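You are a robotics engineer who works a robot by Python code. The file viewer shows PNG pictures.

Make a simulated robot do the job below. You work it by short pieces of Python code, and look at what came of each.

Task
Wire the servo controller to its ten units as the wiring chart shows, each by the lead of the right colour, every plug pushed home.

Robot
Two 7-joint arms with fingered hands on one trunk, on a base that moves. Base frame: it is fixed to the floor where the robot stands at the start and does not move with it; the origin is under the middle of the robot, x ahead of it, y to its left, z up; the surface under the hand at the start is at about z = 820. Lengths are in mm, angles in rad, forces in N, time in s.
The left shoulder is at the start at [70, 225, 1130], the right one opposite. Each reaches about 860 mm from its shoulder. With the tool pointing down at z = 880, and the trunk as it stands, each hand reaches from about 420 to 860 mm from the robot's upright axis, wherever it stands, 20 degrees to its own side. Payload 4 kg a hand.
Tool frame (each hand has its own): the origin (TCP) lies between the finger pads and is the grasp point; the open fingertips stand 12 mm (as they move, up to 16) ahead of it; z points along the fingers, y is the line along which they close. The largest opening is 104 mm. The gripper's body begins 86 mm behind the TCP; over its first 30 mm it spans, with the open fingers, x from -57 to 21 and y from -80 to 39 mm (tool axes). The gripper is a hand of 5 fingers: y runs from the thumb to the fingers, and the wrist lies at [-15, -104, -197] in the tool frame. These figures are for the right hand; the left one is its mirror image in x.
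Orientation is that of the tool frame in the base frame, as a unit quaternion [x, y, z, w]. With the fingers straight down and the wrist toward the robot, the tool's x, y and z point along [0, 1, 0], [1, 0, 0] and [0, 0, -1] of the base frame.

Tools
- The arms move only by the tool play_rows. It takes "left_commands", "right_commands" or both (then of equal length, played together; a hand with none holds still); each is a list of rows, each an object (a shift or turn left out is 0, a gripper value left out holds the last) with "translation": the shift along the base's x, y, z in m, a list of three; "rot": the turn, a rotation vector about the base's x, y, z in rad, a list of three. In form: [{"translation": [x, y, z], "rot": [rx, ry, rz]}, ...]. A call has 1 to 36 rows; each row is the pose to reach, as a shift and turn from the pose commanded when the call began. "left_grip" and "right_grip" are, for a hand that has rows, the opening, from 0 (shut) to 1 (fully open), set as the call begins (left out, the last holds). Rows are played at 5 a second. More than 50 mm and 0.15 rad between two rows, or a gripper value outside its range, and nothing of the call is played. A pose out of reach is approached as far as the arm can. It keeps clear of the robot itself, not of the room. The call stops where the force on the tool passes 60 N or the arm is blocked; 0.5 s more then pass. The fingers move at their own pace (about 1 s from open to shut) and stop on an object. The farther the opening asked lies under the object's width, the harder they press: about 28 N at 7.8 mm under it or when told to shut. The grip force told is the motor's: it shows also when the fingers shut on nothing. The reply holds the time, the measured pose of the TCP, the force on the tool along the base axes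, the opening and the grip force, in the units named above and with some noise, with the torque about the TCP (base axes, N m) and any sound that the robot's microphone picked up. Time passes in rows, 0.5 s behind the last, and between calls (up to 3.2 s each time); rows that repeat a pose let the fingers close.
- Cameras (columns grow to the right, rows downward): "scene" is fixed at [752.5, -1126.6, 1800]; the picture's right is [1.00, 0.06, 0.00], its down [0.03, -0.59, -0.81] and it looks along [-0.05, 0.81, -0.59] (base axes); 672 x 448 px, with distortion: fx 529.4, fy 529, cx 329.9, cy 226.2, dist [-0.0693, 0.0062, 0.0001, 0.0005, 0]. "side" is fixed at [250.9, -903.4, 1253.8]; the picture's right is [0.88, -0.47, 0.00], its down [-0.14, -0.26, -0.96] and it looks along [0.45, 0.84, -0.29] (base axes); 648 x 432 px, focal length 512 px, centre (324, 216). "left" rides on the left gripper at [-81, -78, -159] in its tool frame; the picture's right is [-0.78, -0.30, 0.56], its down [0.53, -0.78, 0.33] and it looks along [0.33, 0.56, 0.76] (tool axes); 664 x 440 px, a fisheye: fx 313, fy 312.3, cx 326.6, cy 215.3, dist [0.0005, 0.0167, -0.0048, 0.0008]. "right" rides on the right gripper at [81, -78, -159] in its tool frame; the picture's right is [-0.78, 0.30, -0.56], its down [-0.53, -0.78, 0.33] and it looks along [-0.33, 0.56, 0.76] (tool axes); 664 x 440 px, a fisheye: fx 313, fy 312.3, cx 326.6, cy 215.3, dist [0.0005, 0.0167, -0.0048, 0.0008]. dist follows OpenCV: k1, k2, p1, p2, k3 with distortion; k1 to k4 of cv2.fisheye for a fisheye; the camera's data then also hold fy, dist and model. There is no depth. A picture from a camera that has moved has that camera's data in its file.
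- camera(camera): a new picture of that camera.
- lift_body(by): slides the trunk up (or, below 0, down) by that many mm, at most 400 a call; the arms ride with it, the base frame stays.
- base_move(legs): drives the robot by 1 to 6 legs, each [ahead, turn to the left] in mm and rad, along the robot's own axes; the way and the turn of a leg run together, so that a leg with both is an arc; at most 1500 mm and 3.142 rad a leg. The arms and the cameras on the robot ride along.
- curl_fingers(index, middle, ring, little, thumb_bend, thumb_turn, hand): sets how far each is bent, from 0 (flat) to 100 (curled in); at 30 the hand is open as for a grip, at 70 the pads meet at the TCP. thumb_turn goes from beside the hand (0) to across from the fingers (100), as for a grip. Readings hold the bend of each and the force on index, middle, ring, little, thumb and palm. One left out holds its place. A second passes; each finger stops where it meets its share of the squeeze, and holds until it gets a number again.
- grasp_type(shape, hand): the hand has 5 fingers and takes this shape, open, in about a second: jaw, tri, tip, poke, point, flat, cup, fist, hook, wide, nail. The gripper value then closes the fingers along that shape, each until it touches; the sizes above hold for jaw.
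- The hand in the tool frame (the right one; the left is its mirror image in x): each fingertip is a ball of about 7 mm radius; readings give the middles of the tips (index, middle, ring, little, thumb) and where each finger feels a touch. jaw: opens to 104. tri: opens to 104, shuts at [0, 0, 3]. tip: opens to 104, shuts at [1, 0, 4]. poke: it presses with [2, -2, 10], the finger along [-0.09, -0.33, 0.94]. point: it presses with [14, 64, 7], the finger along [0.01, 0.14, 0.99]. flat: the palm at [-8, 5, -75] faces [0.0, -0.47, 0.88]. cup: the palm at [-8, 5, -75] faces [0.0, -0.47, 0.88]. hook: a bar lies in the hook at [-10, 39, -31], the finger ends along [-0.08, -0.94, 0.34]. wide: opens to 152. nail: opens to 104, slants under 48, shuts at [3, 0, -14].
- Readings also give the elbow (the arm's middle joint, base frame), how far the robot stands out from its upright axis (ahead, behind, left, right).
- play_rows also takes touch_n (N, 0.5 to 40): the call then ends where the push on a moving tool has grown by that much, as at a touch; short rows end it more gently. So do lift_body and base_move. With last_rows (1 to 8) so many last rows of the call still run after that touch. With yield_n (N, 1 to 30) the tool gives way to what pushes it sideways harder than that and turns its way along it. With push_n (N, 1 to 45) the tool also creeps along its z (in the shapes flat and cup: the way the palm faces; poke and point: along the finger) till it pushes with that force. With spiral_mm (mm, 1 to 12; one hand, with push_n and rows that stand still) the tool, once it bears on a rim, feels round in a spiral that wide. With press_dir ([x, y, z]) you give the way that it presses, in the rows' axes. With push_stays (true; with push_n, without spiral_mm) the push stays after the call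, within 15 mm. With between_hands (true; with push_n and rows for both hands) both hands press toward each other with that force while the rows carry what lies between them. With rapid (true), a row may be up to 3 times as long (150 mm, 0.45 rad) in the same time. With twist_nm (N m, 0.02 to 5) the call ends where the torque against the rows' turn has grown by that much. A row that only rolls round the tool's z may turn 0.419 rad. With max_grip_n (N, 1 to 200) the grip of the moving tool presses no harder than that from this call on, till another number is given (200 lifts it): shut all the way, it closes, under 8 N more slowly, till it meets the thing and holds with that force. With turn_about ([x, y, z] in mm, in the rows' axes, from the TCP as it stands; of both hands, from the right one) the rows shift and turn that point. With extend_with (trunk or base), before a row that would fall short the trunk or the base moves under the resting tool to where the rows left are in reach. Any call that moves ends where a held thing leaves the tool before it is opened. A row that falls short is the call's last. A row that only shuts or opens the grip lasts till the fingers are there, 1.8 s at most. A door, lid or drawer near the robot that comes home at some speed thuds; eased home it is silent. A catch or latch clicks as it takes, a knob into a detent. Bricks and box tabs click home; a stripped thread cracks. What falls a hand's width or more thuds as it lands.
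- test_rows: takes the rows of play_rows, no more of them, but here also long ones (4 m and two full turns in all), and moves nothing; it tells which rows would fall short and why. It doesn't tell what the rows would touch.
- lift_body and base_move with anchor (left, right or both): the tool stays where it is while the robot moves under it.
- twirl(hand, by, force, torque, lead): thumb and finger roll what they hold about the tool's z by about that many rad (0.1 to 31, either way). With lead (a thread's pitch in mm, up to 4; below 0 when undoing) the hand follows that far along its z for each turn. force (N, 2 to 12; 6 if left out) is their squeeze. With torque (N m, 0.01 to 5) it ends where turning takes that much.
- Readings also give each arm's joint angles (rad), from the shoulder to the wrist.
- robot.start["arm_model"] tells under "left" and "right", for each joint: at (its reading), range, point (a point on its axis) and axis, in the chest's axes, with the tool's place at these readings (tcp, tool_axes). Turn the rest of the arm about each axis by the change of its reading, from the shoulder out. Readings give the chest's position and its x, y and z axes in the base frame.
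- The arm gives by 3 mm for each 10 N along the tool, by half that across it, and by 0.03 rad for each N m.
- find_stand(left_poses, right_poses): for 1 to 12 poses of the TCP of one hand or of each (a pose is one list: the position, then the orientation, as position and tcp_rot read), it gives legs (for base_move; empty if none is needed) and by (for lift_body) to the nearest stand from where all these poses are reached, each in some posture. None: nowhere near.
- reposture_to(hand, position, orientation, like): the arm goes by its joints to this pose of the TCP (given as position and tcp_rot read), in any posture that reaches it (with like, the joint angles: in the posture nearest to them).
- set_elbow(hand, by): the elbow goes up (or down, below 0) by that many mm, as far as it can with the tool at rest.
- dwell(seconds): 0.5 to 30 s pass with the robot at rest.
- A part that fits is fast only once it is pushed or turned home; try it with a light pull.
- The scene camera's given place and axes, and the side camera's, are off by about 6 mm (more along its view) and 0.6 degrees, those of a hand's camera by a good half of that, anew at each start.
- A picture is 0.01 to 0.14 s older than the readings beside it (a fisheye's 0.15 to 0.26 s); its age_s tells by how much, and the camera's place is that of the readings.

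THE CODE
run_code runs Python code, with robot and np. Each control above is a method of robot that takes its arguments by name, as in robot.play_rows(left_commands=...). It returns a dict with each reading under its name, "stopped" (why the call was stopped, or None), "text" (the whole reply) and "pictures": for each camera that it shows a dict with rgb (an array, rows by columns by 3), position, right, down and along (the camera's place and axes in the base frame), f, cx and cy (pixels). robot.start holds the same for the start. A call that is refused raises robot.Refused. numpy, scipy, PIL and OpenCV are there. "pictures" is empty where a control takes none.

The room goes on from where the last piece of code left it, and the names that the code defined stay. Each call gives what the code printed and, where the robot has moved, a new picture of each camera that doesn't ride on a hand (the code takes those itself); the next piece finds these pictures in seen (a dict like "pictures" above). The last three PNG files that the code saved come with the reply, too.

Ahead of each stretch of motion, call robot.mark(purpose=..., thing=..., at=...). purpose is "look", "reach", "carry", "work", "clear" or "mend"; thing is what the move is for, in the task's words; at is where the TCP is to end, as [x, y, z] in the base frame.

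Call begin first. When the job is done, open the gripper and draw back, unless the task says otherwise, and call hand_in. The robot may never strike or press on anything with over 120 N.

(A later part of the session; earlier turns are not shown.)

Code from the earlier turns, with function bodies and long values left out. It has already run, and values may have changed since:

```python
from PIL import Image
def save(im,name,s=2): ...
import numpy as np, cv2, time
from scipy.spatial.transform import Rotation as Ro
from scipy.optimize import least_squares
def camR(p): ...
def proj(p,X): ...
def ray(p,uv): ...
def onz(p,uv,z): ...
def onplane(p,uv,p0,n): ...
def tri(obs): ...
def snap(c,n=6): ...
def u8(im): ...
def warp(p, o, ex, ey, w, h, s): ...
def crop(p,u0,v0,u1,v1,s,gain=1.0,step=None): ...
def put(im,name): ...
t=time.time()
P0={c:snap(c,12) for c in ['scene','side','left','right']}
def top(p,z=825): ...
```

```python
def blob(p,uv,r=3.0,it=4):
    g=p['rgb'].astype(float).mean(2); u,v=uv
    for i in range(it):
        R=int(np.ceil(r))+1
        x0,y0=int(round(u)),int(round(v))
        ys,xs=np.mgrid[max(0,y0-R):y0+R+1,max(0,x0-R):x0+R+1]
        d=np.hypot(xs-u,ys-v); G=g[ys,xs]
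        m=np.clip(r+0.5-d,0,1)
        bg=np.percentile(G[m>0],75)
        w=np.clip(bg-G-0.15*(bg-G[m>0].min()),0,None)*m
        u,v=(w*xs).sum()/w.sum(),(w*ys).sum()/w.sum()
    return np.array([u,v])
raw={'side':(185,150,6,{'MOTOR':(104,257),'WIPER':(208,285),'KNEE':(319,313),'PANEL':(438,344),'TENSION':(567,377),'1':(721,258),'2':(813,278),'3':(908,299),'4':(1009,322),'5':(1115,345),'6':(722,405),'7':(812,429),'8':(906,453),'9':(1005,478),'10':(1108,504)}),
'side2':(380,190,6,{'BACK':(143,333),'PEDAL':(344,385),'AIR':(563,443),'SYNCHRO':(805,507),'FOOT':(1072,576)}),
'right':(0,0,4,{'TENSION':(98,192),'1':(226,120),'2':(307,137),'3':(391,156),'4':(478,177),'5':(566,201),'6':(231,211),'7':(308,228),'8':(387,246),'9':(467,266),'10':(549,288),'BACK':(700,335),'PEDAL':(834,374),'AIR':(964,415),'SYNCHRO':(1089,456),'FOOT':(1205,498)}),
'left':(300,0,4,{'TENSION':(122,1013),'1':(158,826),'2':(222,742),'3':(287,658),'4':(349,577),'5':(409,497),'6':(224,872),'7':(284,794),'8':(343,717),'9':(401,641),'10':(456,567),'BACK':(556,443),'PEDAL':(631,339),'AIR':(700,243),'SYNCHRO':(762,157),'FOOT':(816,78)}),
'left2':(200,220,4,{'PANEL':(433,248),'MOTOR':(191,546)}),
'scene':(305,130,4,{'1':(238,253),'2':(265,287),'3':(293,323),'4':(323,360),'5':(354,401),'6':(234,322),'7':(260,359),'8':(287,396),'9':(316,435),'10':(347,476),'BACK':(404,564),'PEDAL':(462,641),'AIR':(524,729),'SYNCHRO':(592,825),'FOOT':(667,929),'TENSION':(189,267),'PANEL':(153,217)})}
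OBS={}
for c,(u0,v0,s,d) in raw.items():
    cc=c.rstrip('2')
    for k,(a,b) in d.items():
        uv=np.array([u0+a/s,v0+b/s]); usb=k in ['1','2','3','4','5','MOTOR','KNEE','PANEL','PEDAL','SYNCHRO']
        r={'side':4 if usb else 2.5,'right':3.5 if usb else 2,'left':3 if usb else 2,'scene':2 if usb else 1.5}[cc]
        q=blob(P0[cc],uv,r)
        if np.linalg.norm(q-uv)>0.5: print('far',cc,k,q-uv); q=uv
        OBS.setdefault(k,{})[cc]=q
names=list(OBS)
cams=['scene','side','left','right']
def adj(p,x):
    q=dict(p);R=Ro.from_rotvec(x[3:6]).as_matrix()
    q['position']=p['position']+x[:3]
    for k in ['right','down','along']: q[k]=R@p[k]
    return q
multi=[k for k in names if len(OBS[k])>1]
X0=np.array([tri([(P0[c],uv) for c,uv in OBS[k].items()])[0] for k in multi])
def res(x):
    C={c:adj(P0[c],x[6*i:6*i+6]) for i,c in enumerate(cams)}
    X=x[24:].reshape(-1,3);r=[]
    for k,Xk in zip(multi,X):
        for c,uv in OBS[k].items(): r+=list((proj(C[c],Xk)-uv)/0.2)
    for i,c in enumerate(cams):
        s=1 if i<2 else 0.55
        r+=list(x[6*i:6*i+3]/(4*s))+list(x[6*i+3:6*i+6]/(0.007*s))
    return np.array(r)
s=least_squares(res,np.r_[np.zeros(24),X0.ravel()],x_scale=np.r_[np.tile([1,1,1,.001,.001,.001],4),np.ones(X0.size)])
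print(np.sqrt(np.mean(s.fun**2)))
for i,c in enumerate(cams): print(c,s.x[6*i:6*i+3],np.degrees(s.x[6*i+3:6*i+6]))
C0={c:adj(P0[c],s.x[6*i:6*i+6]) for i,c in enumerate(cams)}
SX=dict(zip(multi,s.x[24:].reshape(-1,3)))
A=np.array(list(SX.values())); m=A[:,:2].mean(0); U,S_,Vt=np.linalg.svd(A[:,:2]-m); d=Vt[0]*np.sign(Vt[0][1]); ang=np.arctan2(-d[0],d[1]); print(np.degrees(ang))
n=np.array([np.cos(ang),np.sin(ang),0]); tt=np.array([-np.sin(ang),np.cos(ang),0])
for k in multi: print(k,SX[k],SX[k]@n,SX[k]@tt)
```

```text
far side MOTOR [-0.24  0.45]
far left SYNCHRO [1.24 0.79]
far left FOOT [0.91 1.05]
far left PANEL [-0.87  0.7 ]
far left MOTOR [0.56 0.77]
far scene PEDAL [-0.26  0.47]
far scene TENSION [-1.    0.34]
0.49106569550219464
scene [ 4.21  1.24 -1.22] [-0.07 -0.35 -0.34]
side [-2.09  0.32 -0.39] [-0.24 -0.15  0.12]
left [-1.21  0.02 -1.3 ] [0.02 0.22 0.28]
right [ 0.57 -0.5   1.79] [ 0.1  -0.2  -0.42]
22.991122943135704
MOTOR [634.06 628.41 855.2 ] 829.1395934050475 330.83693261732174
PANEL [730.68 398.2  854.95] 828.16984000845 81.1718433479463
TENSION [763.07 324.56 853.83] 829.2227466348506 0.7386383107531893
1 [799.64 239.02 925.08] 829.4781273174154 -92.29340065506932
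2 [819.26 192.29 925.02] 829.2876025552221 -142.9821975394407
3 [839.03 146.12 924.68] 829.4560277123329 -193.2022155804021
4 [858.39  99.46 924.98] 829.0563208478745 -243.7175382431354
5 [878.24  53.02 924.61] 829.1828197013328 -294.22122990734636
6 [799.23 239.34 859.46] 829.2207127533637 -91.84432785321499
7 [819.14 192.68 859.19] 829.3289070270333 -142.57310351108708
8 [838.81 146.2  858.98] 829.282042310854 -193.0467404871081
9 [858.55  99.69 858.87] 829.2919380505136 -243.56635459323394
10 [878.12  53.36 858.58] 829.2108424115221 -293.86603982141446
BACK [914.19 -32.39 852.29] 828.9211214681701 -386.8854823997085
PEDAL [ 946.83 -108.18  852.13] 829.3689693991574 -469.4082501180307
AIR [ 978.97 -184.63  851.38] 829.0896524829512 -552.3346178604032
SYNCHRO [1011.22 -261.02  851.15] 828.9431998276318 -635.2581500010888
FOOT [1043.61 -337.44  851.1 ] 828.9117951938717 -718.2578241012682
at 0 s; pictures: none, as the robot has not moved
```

```python
ANG=ang; O=n*829.2+tt*(-193.1)
RB=np.array([n,tt,[0,0,1.]]).T   # bench->base
def W(v): return O+np.asarray(v,float)@RB.T
def Bc(X): return (np.asarray(X,float)-O)@RB
def topb(p,a1,b1,ha,wb,s,z=826,gain=1.25,step=50):
    im=u8(warp(p,W([a1,b1,z]),-tt,-n,wb,ha,s)*gain).copy()
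    for b in range(int(np.floor(b1/step))*step,int(b1-wb),-step):
        x=int((b1-b)*s);cv2.line(im,(x,0),(x,8),(255,255,0),1);cv2.putText(im,str(b),(x-14,20),0,0.4,(255,255,0),1)
    for a in range(int(np.floor(a1/step))*step,int(a1-ha),-step):
        y=int((a1-a)*s);cv2.line(im,(0,y),(8,y),(255,255,0),1);cv2.putText(im,str(a),(10,y+4),0,0.4,(255,255,0),1)
    return im
put(np.vstack([topb(C0['scene'],50,700,560,1400,1),topb(C0['side'],50,700,560,1400,1)]),'a.png')
put(np.vstack([topb(C0['left'],50,700,560,1400,1),topb(C0['right'],50,700,560,1400,1)]),'b.png')
put(crop(P0['side'],300,280,420,400,10,1.1),'c.png')
print(Bc([0,0,0]))
```

```text
[-829.2  193.1    0. ]
at 0 s; pictures: a.png, b.png, c.png
```

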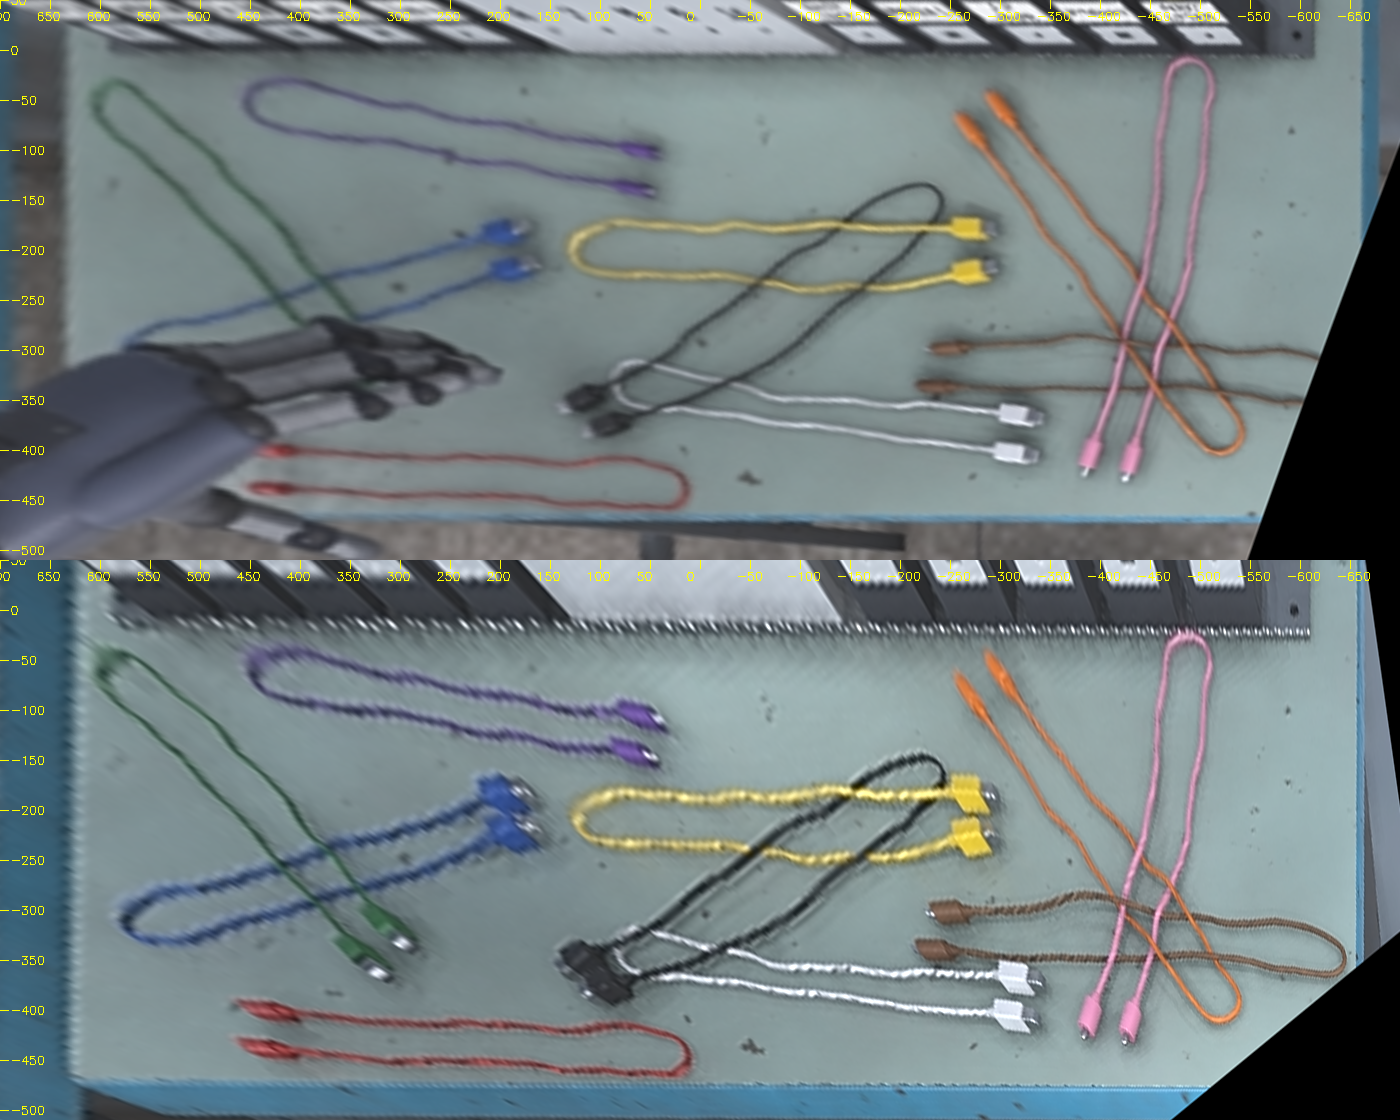

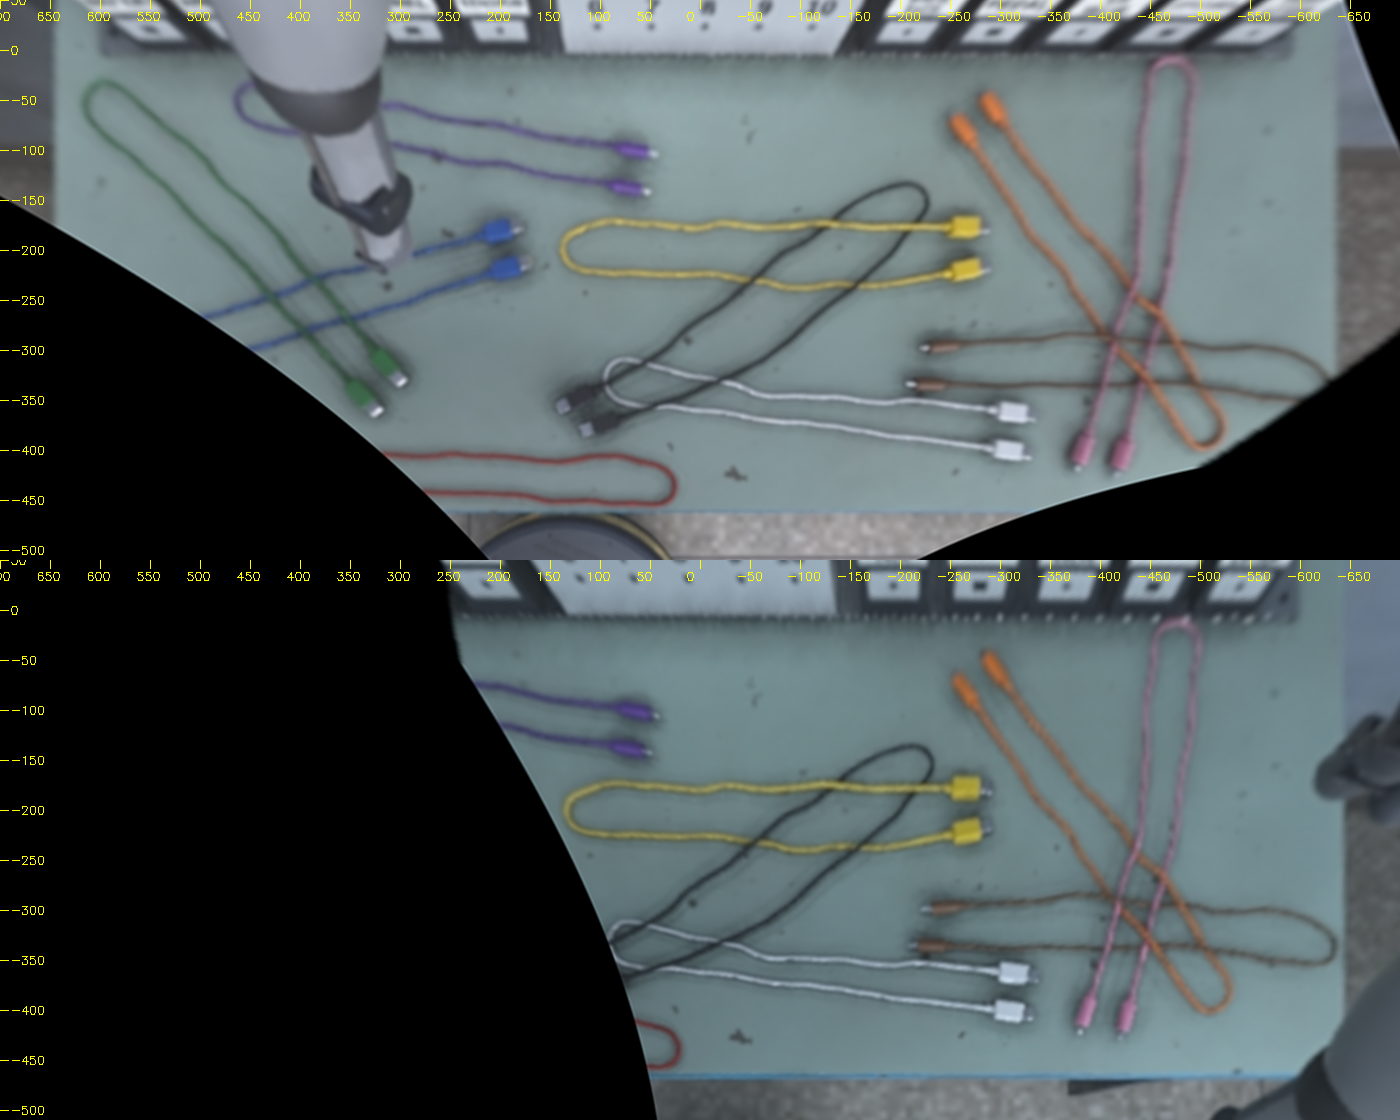

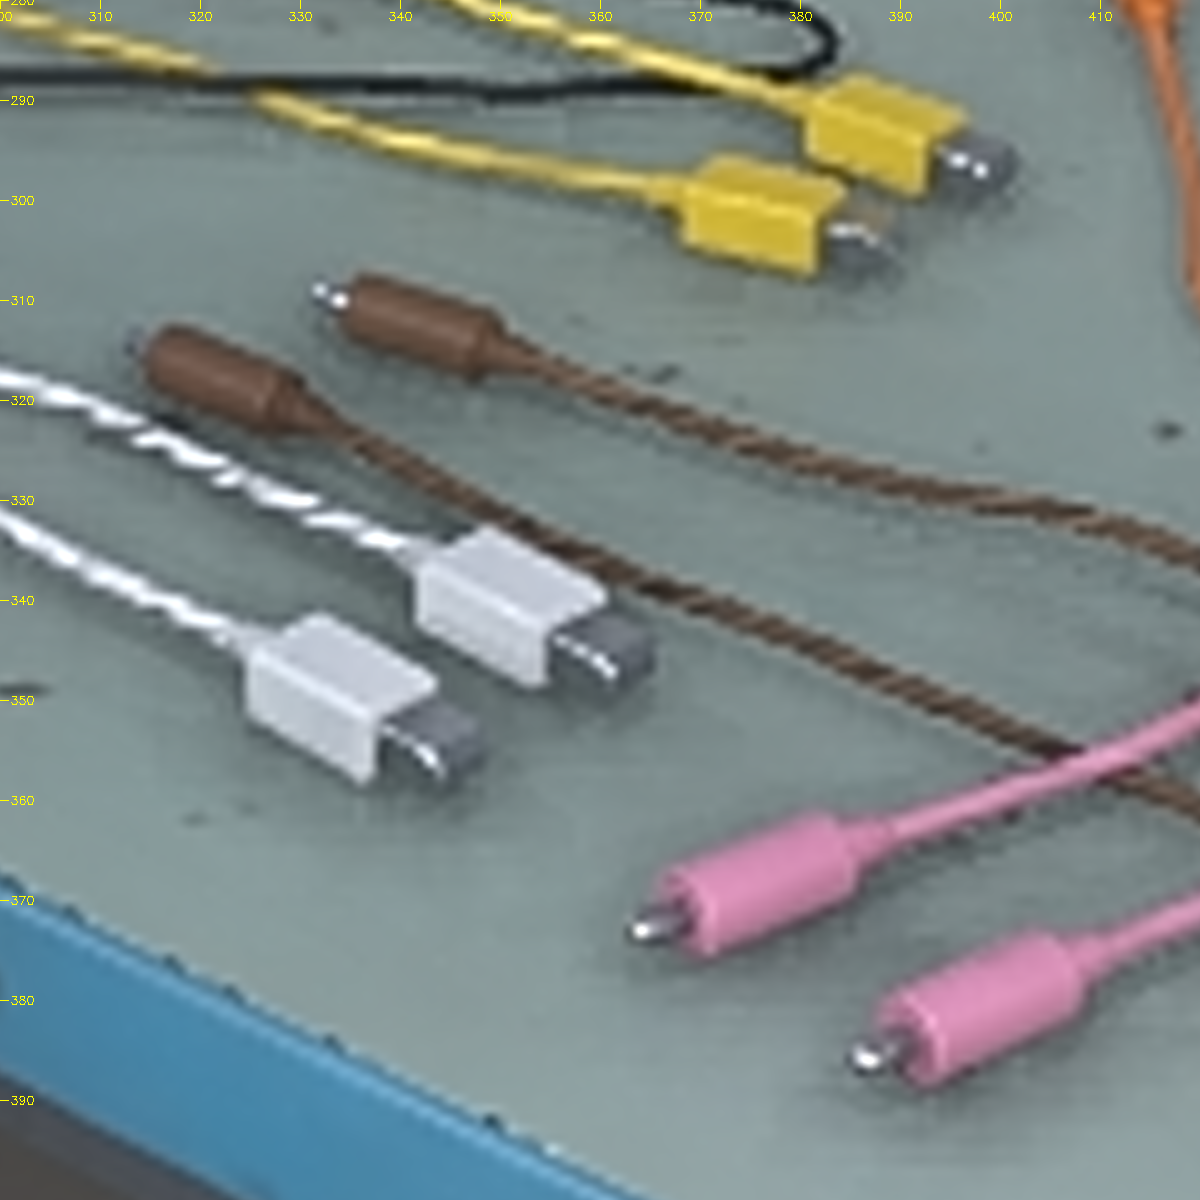

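```python
# specks: bench coords as seen in top views at z=826, per camera
spk={'s1':{'scene':(-429,-49),'left':(-423,-35),'right':(-427,-40),'side':(-437,-53)},
's2':{'scene':(-292,-1),'left':(-290,12),'right':(-293,8),'side':(-303,-5)},
's3':{'scene':(-80,-591),'right':(-80,-574),'side':(-100,-585)},
's4':{'scene':(-154,-591),'right':(-154,-574),'side':(-172,-585)},
's5':{'scene':(-40,176),'left':(-40,185),'side':(-55,170)},
's6':{'left':(-236,312),'side':(-243,295)},
's7':{'scene':(-398,15),'left':(-395,29),'right':(-398,24),'side':(-407,10)}}
tiles=[]
for k,d in spk.items():
    row=[]
    for c in cams:
        if c in d:
            uv=proj(C0[c],W([*d[c],826])); q=blob(P0[c],uv,5 if k=='s1' else 2.5)
            OBS.setdefault(k,{})[c]=q
            im=crop(P0[c],q[0]-10,q[1]-10,q[0]+10,q[1]+10,6,1.2,100)[:118,:118].copy(); cv2.circle(im,(60,60),2,(255,0,0),-1)
        else: im=np.zeros((118,118,3),np.uint8)
        row.append(im)
    tiles.append(np.vstack(row))
    print(k,Bc(tri([(C0[c],uv) for c,uv in OBS[k].items()])[0]),tri([(C0[c],uv) for c,uv in OBS[k].items()])[1])
put(np.hstack(tiles),'a.png')
put(crop(P0['scene'],130,240,440,448,4,1.8,20),'b.png')
put(crop(P0['side'],0,220,330,432,4,1.6,20),'c.png')
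```

```text
s1 [-425.59  -35.69  815.47] [[0.4, -0.4], [-0.1, 0.4], [0.4, 0.2], [0.1, 0.1]]
s2 [-287.95   12.68  818.84] [[-0.6, 1.4], [-0.0, -0.9], [-0.1, -0.2], [-0.6, -1.2]]
s3 [ -72.91 -582.83  812.06] [[0.2, -0.3], [0.1, 0.2], [0.0, 0.2]]
s4 [-148.05 -583.13  812.67] [[0.2, -0.3], [0.2, 0.2], [-0.0, 0.3]]
s5 [-34.54 191.06 817.68] [[-0.2, -0.6], [0.0, 0.7], [-0.0, -0.5]]
s6 [-233.31  317.66  815.08] [[0.1, 0.0], [0.0, 0.1]]
s7 [-397.01   29.06  816.22] [[0.2, -0.3], [0.0, 0.3], [0.3, 0.2], [0.0, 0.1]]
at 0 s; pictures: a.png, b.png, c.png
```

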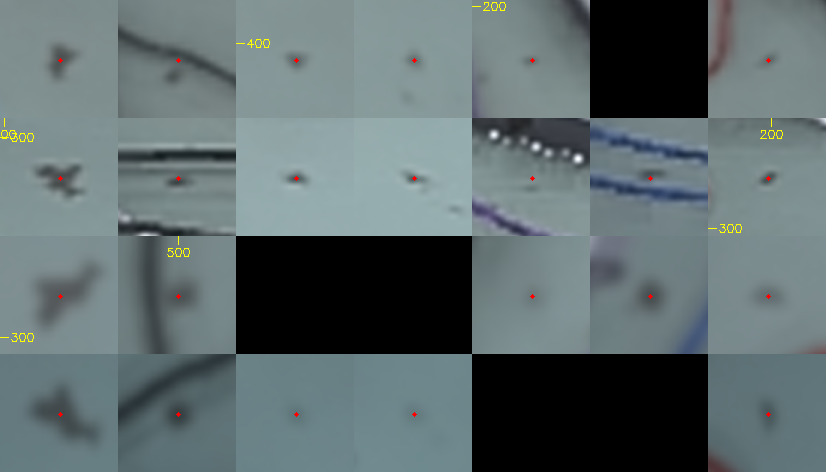

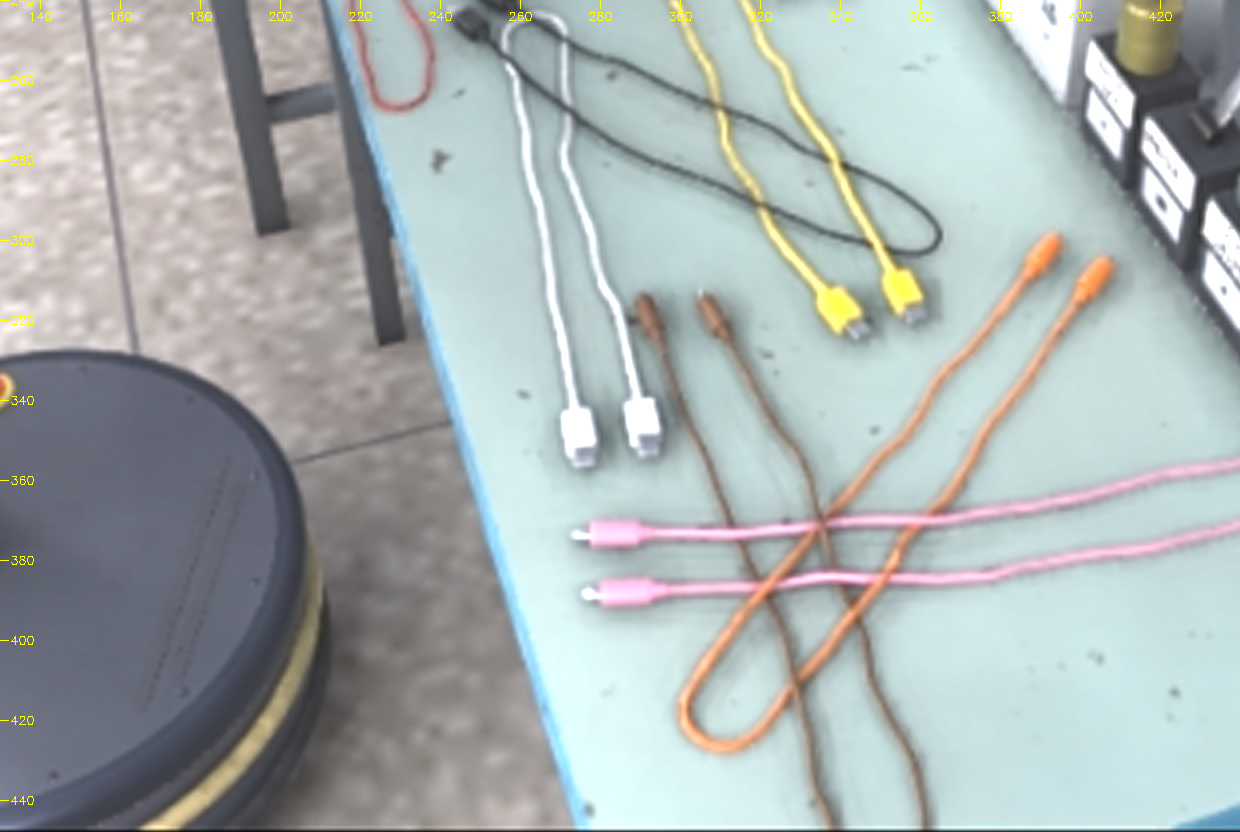

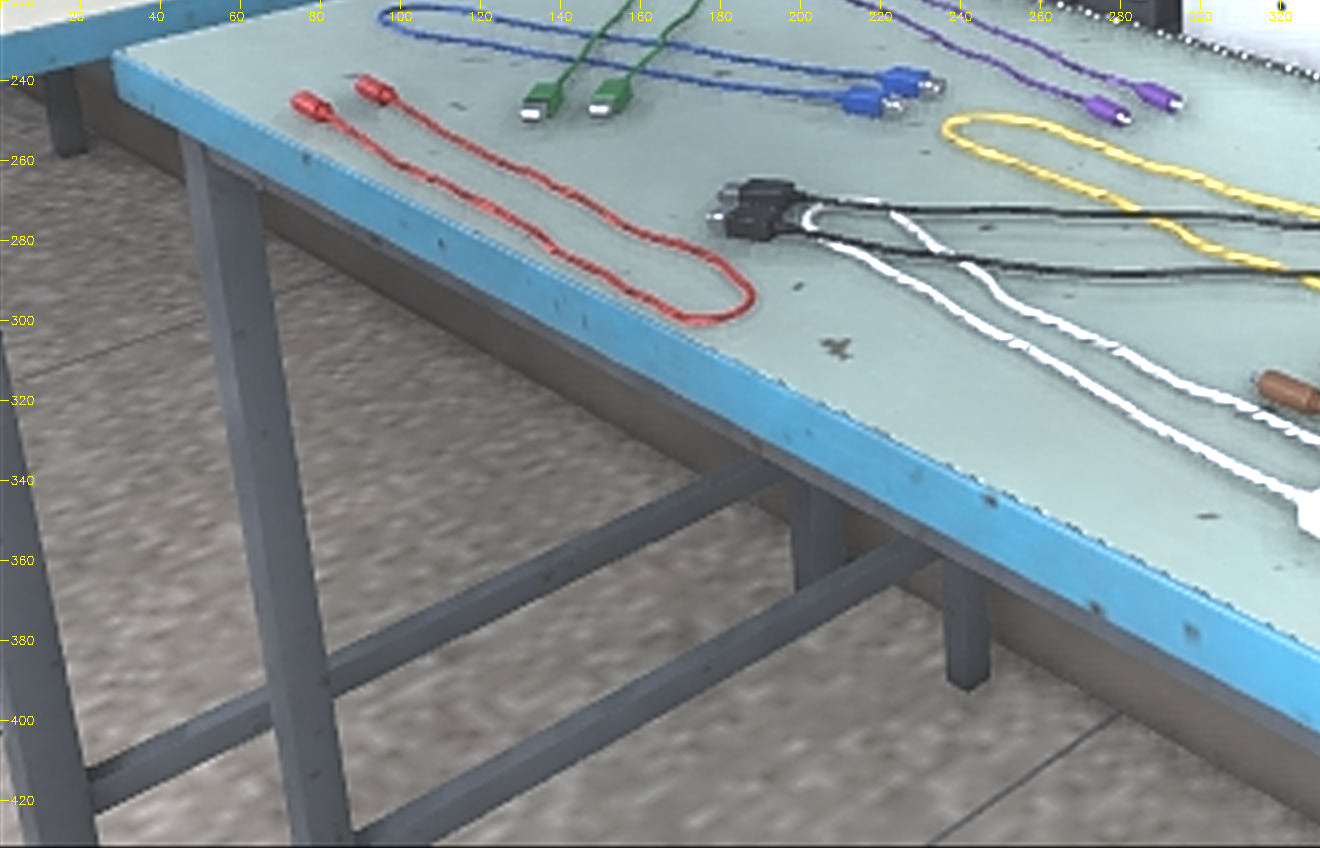

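```python
im=crop(P0['scene'],120,0,340,240,4.5,1.9,20)
for h in ['left','right']:
    for X in [P0[h]['position'],robot.start[h+'_position']]:
        uv=proj(C0['scene'],np.array(X)); cv2.circle(im,(int((uv[0]-120)*4.5),int(uv[1]*4.5)),4,(255,0,0),1)
put(im,'a.png')
def face(p,b1,z1,wb,hz,s,a=0,gain=1.2,step=20):
    im=u8(warp(p,W([a,b1,z1]),-tt,[0,0,-1],wb,hz,s)*gain).copy()
    for b in range(int(np.floor(b1/step))*step,int(b1-wb),-step):
        x=int((b1-b)*s);cv2.line(im,(x,0),(x,8),(255,255,0),1);cv2.putText(im,str(b),(x-14,20),0,0.4,(255,255,0),1)
    for z in range(int(np.floor(z1/step))*step,int(z1-hz),-step):
        y=int((z1-z)*s);cv2.line(im,(0,y),(8,y),(255,255,0),1);cv2.putText(im,str(z),(10,y+4),0,0.4,(255,255,0),1)
    return im
put(np.vstack([face(C0['side'],600,1040,600,240,2.2),face(C0['side'],0,1040,600,240,2.2)]),'b.png')
# chart corners and others
print('chart LL',Bc(tri([(C0['side'],(295.5,137)),(C0['left'],(165,197))])[0]))
print('chart LR',Bc(tri([(C0['side'],(486,161.5)),(C0['scene'],(493,225))])[0]))
print('fin',Bc(tri([(C0['side'],(381,173.5)),(C0['right'],(156,17))])[0]))
print('foot top',Bc(tri([(C0['side'],(573.5,210.5)),(C0['scene'],(493,316))])[0]))
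print('back top',Bc(tri([(C0['side'],(412.5,192.5)),(C0['scene'],(418.5,235.5))])[0]))
print('pedal top',Bc(tri([(C0['side'],(454,198.5)),(C0['scene'],(446,252.5))])[0]))
for nm,uv in dict(tl=(341.5,337.5),tr=(354.6,342),far=(348.5,332.6),fr=(360.6,339.2)).items(): print(nm,Bc(onz(C0['side'],uv,829)))
```

```text
chart LL [ 290.22  356.01 1052.84]
chart LR [ 171.66 -295.07 1032.46]
fin [  19.76 -112.45 1002.54]
foot top [  24.03 -525.56  991.84]
back top [  22.22 -196.42  970.66]
pedal top [  58.34 -277.56  964.56]
tl [-374.13 -302.49  829.  ]
tr [-371.83 -326.54  829.  ]
far [-354.75 -301.99  829.  ]
fr [-358.98 -328.95  829.  ]
at 0 s; pictures: a.png, b.png
```

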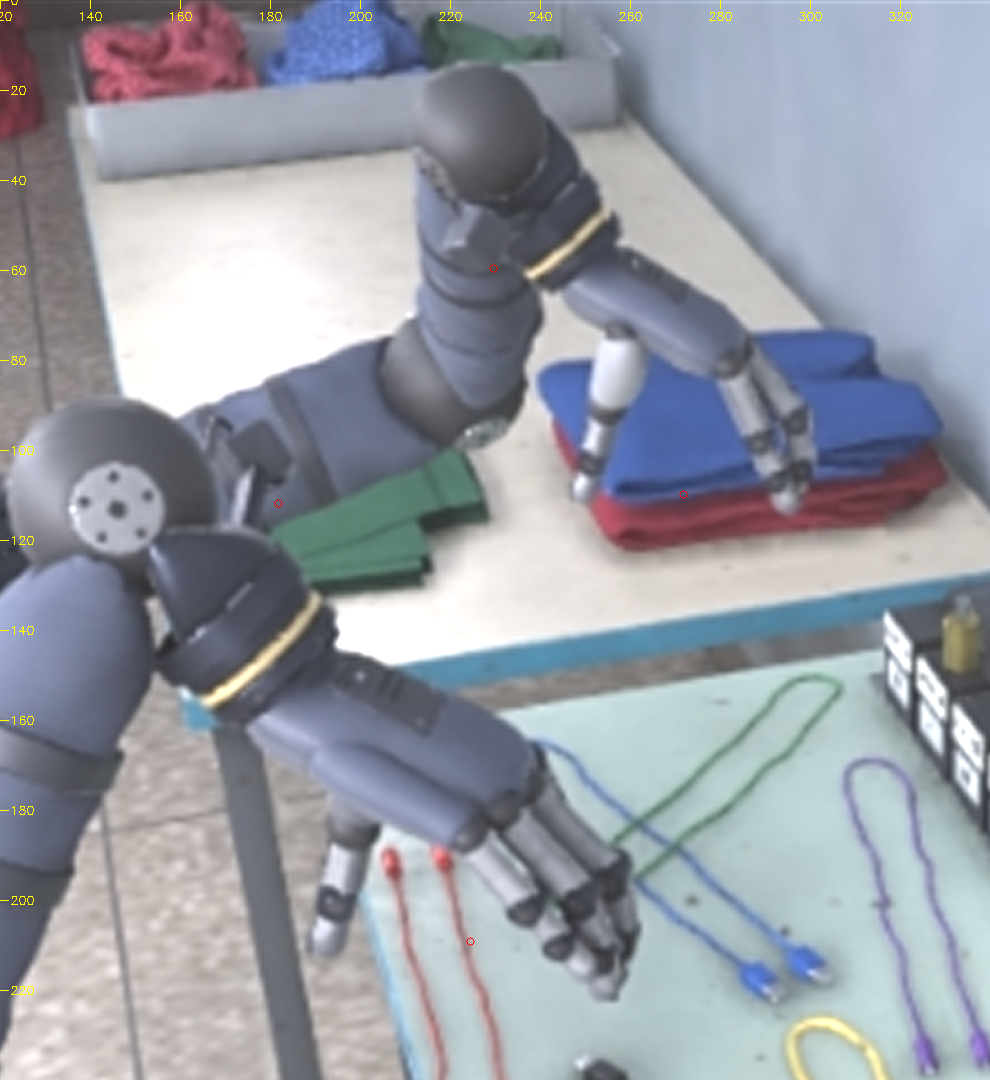

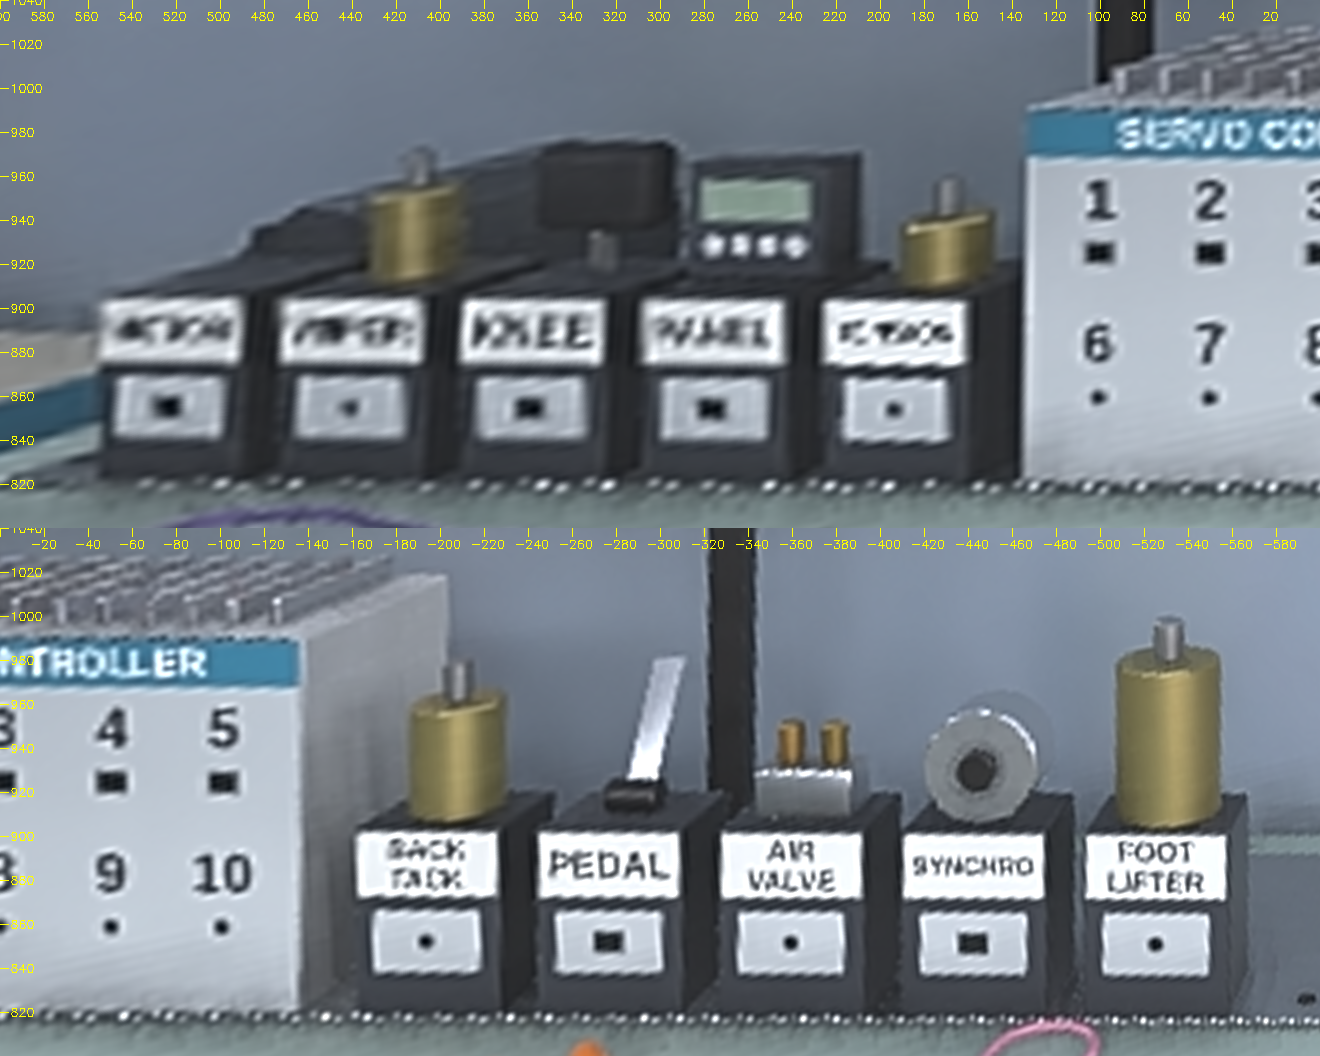

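```python
AM=robot.start['arm_model']
def rod(ax,a):
    K=np.array([[0,-ax[2],ax[1]],[ax[2],0,-ax[0]],[-ax[1],ax[0],0]]); return np.eye(3)+np.sin(a)*K+(1-np.cos(a))*K@K
ARM={h:dict(at=np.array(AM[h]['at']),rng=np.array(AM[h]['range']),pt=np.array(AM[h]['point']),ax=np.array([np.array(a)/np.linalg.norm(a) for a in AM[h]['axis']]),tcp=np.array(AM[h]['tcp']),R=Ro.from_matrix(np.array(AM[h]['tool_axes']).T).as_matrix()) for h in AM}
def fk(h,q):
    A=ARM[h];R=np.eye(3);t=np.zeros(3);pts=[];axs=[]
    for i in range(7):
        p=R@A['pt'][i]+t;a=R@A['ax'][i];pts.append(p);axs.append(a)
        Ri=rod(a,q[i]-A['at'][i]);R=Ri@R;t=Ri@(t-p)+p
    return R@A['tcp']+t,R@A['R'],np.array(pts),np.array(axs)
def ik(h,p,R,q0,it=60,ns=True):
    A=ARM[h];q=np.array(q0,float);lo,hi=A['rng'].T;mid=(lo+hi)/2;half=(hi-lo)/2
    for k in range(it):
        pp,RR,pts,axs=fk(h,q)
        e=np.r_[(p-pp)/300,Ro.from_matrix(R@RR.T).as_rotvec()]
        J=np.vstack([np.cross(axs,pp-pts).T/300,axs.T])
        Ji=J.T@np.linalg.inv(J@J.T+1e-3*np.eye(6))
        dq=Ji@e
        if ns and k<it-8:
            x=(q-mid)/half; dq+=(np.eye(7)-Ji@J)@(-0.5*x**5)
        dq*=min(1,0.4/max(np.abs(dq).max(),1e-9)); q=np.clip(q+dq,lo,hi)
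    pp,RR,pts,axs=fk(h,q)
    return q,np.linalg.norm(p-pp)+300*np.linalg.norm(Ro.from_matrix(R@RR.T).as_rotvec()),np.minimum(q-lo,hi-q).min(),pts
def Rz(d): return Ro.from_euler('z',d,degrees=True).as_matrix()
def Rtool(h,yaw,th=15,roll=0):
    # bench-frame tool rotation; plug points along yaw (deg), fingers lean forward by th
    c,s=np.cos(np.radians(th)),np.sin(np.radians(th)); sg=1 if h=='right' else -1
    x=sg*np.array([c,0,s]);z=np.array([s,0,-c]);y=np.cross(z,x)
    return Rz(yaw)@Ro.from_euler('x',roll,degrees=True).as_matrix()@np.array([x,y,z]).T
def tochest(st,p,R):
    a,b,hd,z=st; M=Rz(hd).T
    return M@(np.array(p,float)-[a,b,z]),M@R
for h in ARM:
    p,R,pts,axs=fk(h,ARM[h]['at']); print(np.linalg.norm(pts[3]-pts[1]),np.linalg.norm(pts[5]-pts[3]))
    for z in [1200,1300]:
      print(h,z)
      for sgn in [1,-1]:
        q=ARM[h]['at'].copy(); s=1 if h=='left' else -1; out=[]
        for k in range(0,10):
            yaw=-s*90+sgn*k*25
            p,R=tochest((0,0,0,z),[430,s*200,828],Rtool(h,yaw))
            q,e,m,pts=ik(h,p,R,q)
            print(yaw,round(e),round(m,2),q,pts[3]+[0,0,z])
```

```text
330.5343249951509 310.6616487434521
left 1200
-90 0 0.28 [ 0.43  1.12 -0.97  2.23  0.44 -0.95  1.28] [ 145.7   514.74 1060.09]
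-65 0 0.22 [ 0.23  0.88 -0.78  2.29  0.15 -1.4   1.55] [132.98 470.82 988.23]
-40 0 0.26 [-0.12  0.06 -0.27  2.25 -0.46 -1.61  1.1 ] [ 48.78 240.44 870.58]
-15 0 0.25 [-0.07 -0.15 -0.28  2.13 -0.83 -1.74  1.35] [ 67.46 168.66 874.42]
10 0 0.09 [ 0.04 -0.31 -0.23  1.96 -1.07 -1.9   1.63] [101.61 119.16 888.61]
35 38 0.0 [ 0.18 -0.4  -0.09  1.77 -1.21 -2.01  1.92] [144.53  94.6  905.75]
60 162 0.0 [ 0.36 -0.4   0.16  1.61 -1.33 -2.01  2.21] [196.44  99.06 922.01]
85 266 0.0 [ 0.57 -0.4   0.48  1.53 -1.44 -2.01  2.5 ] [250.21 104.77 950.64]
110 106 0.0 [ 1.7  -0.4   2.43  1.43 -2.25 -1.41  3.  ] [ 377.93  108.23 1225.65]
135 115 0.0 [ 1.59 -0.4   2.19  1.45 -1.9  -1.6   3.  ] [ 380.01  111.18 1193.12]
-90 0 0.28 [ 0.43  1.12 -0.97  2.23  0.44 -0.95  1.28] [ 145.7   514.74 1060.09]
-115 0 0.42 [ 0.52  1.17 -1.    2.09  0.95 -0.71  0.56] [ 151.53  521.72 1079.29]
-140 0 0.6 [ 0.55  1.08 -0.92  1.91  1.49 -0.86 -0.25] [ 169.27  508.67 1062.44]
-165 0 0.79 [ 0.65  0.94 -0.91  1.72  1.69 -1.18 -0.75] [ 204.6   482.87 1043.12]
-190 0 0.62 [ 0.9   0.85 -1.16  1.55  1.84 -1.39 -1.13] [ 256.15  460.32 1061.54]
-215 0 0.46 [ 1.1   0.73 -1.42  1.43  1.92 -1.55 -1.46] [ 302.35  430.31 1085.81]
-240 0 0.34 [ 1.25  0.61 -1.64  1.38  1.92 -1.67 -1.77] [ 336.82  397.35 1109.09]
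-265 0 0.27 [ 1.35  0.51 -1.82  1.42  1.86 -1.74 -2.05] [ 359.24  368.64 1130.27]
-290 0 0.25 [ 1.43  0.44 -1.95  1.53  1.74 -1.75 -2.3 ] [ 372.31  348.48 1149.87]
-315 0 0.27 [ 1.5   0.4  -2.07  1.7   1.58 -1.73 -2.52] [ 379.04  337.64 1169.11]
left 1300
-90 0 0.54 [ 0.25  0.97 -0.97  1.98  0.24 -0.77  1.26] [ 129.99  487.82 1108.76]
-65 0 0.48 [-0.04  0.67 -0.63  2.03 -0.06 -1.14  1.41] [  76.1   421.46 1034.28]
-40 0 0.51 [-0.18  0.21 -0.37  2.   -0.44 -1.35  1.39] [ 30.34 286.42 977.7 ]
-15 0 0.37 [-0.13 -0.03 -0.32  1.89 -0.72 -1.55  1.64] [ 46.73 209.77 970.72]
10 0 0.2 [-0.02 -0.2  -0.25  1.73 -0.91 -1.74  1.91] [ 82.66 153.45 977.67]
35 0 0.06 [ 0.13 -0.34 -0.09  1.54 -1.01 -1.91  2.2 ] [128.3  112.88 994.74]
60 25 0.0 [ 0.3  -0.4   0.13  1.36 -1.03 -2.01  2.53] [ 177.96   98.59 1014.52]
85 104 0.0 [ 0.49 -0.4   0.47  1.23 -1.08 -2.01  2.83] [ 228.88  104.49 1036.65]
110 182 0.0 [ 1.25 -0.4   1.96  1.23 -1.88 -1.52  3.  ] [ 362.02  113.25 1193.53]
135 124 0.0 [ 1.26 -0.4   2.    1.19 -1.7  -1.59  3.  ] [ 363.64  112.93 1198.43]
-90 0 0.54 [ 0.25  0.97 -0.97  1.98  0.24 -0.77  1.26] [ 129.99  487.82 1108.76]
-115 0 0.66 [ 0.41  1.03 -1.08  1.85  0.84 -0.53  0.49] [ 152.97  498.66 1134.26]
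-140 0 0.83 [ 0.43  0.94 -0.94  1.68  1.46 -0.75 -0.45] [ 166.48  481.81 1115.69]
-165 0 0.88 [ 0.49  0.79 -0.85  1.49  1.59 -1.13 -0.95] [ 195.64  449.19 1092.25]
-190 0 0.67 [ 0.72  0.71 -1.1   1.31  1.72 -1.34 -1.31] [ 249.83  426.86 1110.01]
-215 0 0.51 [ 0.91  0.6  -1.36  1.18  1.77 -1.5  -1.63] [ 296.41  396.05 1130.74]
-240 0 0.39 [ 1.04  0.49 -1.57  1.13  1.76 -1.61 -1.92] [ 328.42  363.54 1147.75]
-265 0 0.33 [ 1.12  0.41 -1.75  1.17  1.68 -1.68 -2.18] [ 347.79  338.63 1161.94]
-290 0 0.31 [ 1.18  0.36 -1.9   1.29  1.55 -1.69 -2.39] [ 359.32  324.54 1175.42]
-315 0 0.34 [ 1.24  0.34 -2.03  1.46  1.38 -1.67 -2.58] [ 366.75  319.66 1189.94]
330.58941301862643 310.6415619327201
right 1200
90 0 0.17 [ 0.33  1.08 -0.85  2.23 -2.69  0.98 -1.93] [ 136.   -509.63 1045.73]
115 0 0.42 [ 0.97  1.22 -1.53  2.09 -2.24  0.56 -2.4 ] [ 179.25 -527.89 1125.89]
140 129 0.0 [ 0.8   1.13 -1.22  1.91 -1.57  0.74 -3.  ] [ 186.74 -516.   1095.83]
165 300 0.0 [ 0.57  0.84 -0.73  1.67 -1.54  1.31 -3.  ] [ 206.76 -461.9  1014.74]
190 425 0.0 [ 0.74  0.67 -0.82  1.44 -1.52  1.6  -3.  ] [ 260.13 -417.11 1010.06]
215 542 0.0 [ 0.91  0.52 -1.02  1.24 -1.51  1.78 -3.  ] [ 308.69 -373.59 1026.58]
240 652 0.0 [ 1.04  0.38 -1.27  1.12 -1.51  1.86 -3.  ] [ 342.65 -329.69 1045.64]
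265 746 0.0 [ 1.12  0.28 -1.52  1.13 -1.52  1.88 -3.  ] [ 361.61 -295.74 1061.84]
290 816 0.0 [ 1.21  0.22 -1.77  1.28 -1.53  1.83 -3.  ] [ 374.2  -277.24 1082.25]
315 868 0.0 [ 1.35  0.16 -2.05  1.51 -1.54  1.7  -3.  ] [ 388.38 -260.98 1119.52]
90 0 0.17 [ 0.33  1.08 -0.85  2.23 -2.69  0.98 -1.93] [ 136.   -509.63 1045.73]
65 25 0.0 [ 0.91  1.05 -1.57  2.29 -2.86  1.31 -1.15] [ 212.24 -501.52 1088.39]
40 0 0.18 [ 1.36  0.79 -2.07  2.25 -2.69  1.61 -0.47] [ 308.07 -446.14 1140.36]
15 0 0.32 [ 1.53  0.54 -2.21  2.13 -2.27  1.69  0.03] [ 360.37 -380.72 1176.01]
-10 0 0.32 [ 1.56  0.42 -2.19  1.96 -1.91  1.69  0.33] [ 377.56 -344.79 1186.05]
-35 0 0.31 [ 1.55  0.38 -2.14  1.77 -1.63  1.7   0.54] [ 381.59 -333.18 1181.45]
-60 0 0.3 [ 1.5   0.4  -2.07  1.59 -1.42  1.7   0.75] [ 379.17 -337.39 1169.72]
-85 0 0.32 [ 1.45  0.46 -1.97  1.46 -1.26  1.69  0.97] [ 370.75 -353.91 1154.54]
-110 0 0.37 [ 1.37  0.55 -1.85  1.39 -1.15  1.63  1.23] [ 354.41 -381.16 1137.91]
-135 0 0.49 [ 1.28  0.68 -1.7   1.4  -1.11  1.52  1.51] [ 327.5  -416.26 1120.98]
right 1300
90 0 0.03 [ 0.02  0.83 -0.65  1.98 -2.83  0.82 -2.16] [  90.76 -461.24 1069.9 ]
115 0 0.44 [ 0.72  1.08 -1.47  1.85 -2.42  0.41 -2.39] [ 186.32 -505.86 1170.59]
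140 199 0.0 [ 0.63  0.99 -1.21  1.67 -1.57  0.63 -3.  ] [ 191.51 -490.15 1144.81]
165 377 0.0 [ 0.54  0.74 -0.85  1.4  -1.55  1.17 -3.  ] [ 211.53 -435.44 1088.28]
190 511 0.0 [ 0.73  0.55 -0.96  1.11 -1.54  1.45 -3.  ] [ 270.42 -384.49 1091.37]
215 649 0.0 [ 0.91  0.34 -1.19  0.78 -1.53  1.61 -3.  ] [ 324.07 -317.59 1110.26]
240 836 0.0 [ 1.02 -0.02 -1.45  0.2  -1.53  1.68 -3.  ] [ 351.39 -199.04 1128.85]
265 924 0.0 [ 1.   -0.14 -1.66  0.18 -1.57  1.68 -3.  ] [ 342.   -159.82 1124.16]
290 897 0.0 [ 1.07  0.03 -1.91  0.82 -1.57  1.61 -3.  ] [ 356.04 -215.72 1134.96]
315 0 0.35 [ 1.25  0.34 -2.05  1.46 -1.75  1.66  0.56] [ 368.19 -318.22 1192.67]
90 0 0.03 [ 0.02  0.83 -0.65  1.98 -2.83  0.82 -2.16] [  90.76 -461.24 1069.9 ]
65 125 0.0 [ 0.83  0.94 -1.72  2.05 -2.86  1.17 -0.99] [ 222.83 -479.55 1155.11]
40 0 0.01 [ 1.17  0.68 -2.15  2.   -2.85  1.47 -0.37] [ 311.29 -420.41 1187.2 ]
15 0 0.37 [ 1.26  0.49 -2.2   1.89 -2.48  1.61  0.02] [ 349.73 -367.37 1197.  ]
-10 0 0.36 [ 1.27  0.39 -2.15  1.73 -2.13  1.65  0.29] [ 364.4  -335.36 1198.61]
-35 0 0.35 [ 1.26  0.35 -2.08  1.54 -1.85  1.66  0.49] [ 368.38 -320.42 1195.16]
-60 0 0.35 [ 1.24  0.34 -2.    1.36 -1.62  1.66  0.67] [ 366.44 -318.45 1188.12]
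-85 0 0.37 [ 1.2   0.37 -1.9   1.21 -1.44  1.64  0.87] [ 359.69 -328.06 1179.24]
-110 0 0.43 [ 1.14  0.45 -1.78  1.13 -1.31  1.58  1.1 ] [ 346.69 -349.92 1169.76]
-135 0 0.54 [ 1.07  0.56 -1.64  1.15 -1.23  1.47  1.36] [ 323.81 -383.18 1159.7 ]
at 0 s; pictures: none, as the robot has not moved
```

```python
# zero-pose model for analytic IK
Z={}
for h in ARM:
    p,R,pts,axs=fk(h,np.zeros(7)); Z[h]=dict(p=p,R=R,pts=pts,ax=axs); print(h,p,pts,axs,sep='\n')
```

```text
left
[  34.68  210.06 -860.24]
[[  69.8   155.1     0.1 ]
 [  69.81  225.1     0.09]
 [  69.79  225.13  -98.85]
 [  89.85  225.11 -329.84]
 [  69.85  225.12 -429.1 ]
 [  69.87  225.07 -639.86]
 [  69.89  225.07 -694.84]]
[[ 0. -1.  0.]
 [ 1.  0.  0.]
 [-0.  0.  1.]
 [ 0. -1.  0.]
 [-0.  0.  1.]
 [-0. -1.  0.]
 [-0.  0.  1.]]
right
[  34.78 -210.14 -860.25]
[[  69.8  -154.9     0.1 ]
 [  69.79 -224.9     0.11]
 [  69.8  -225.01  -98.89]
 [  89.91 -225.01 -329.87]
 [  69.91 -225.03 -429.12]
 [  69.99 -225.06 -639.87]
 [  70.   -225.08 -694.85]]
[[ 0. -1.  0.]
 [-1. -0. -0.]
 [ 0. -0. -1.]
 [ 0. -1.  0.]
 [ 0. -0. -1.]
 [ 0. -1.  0.]
 [ 0. -0. -1.]]
at 0 s; pictures: none, as the robot has not moved
```

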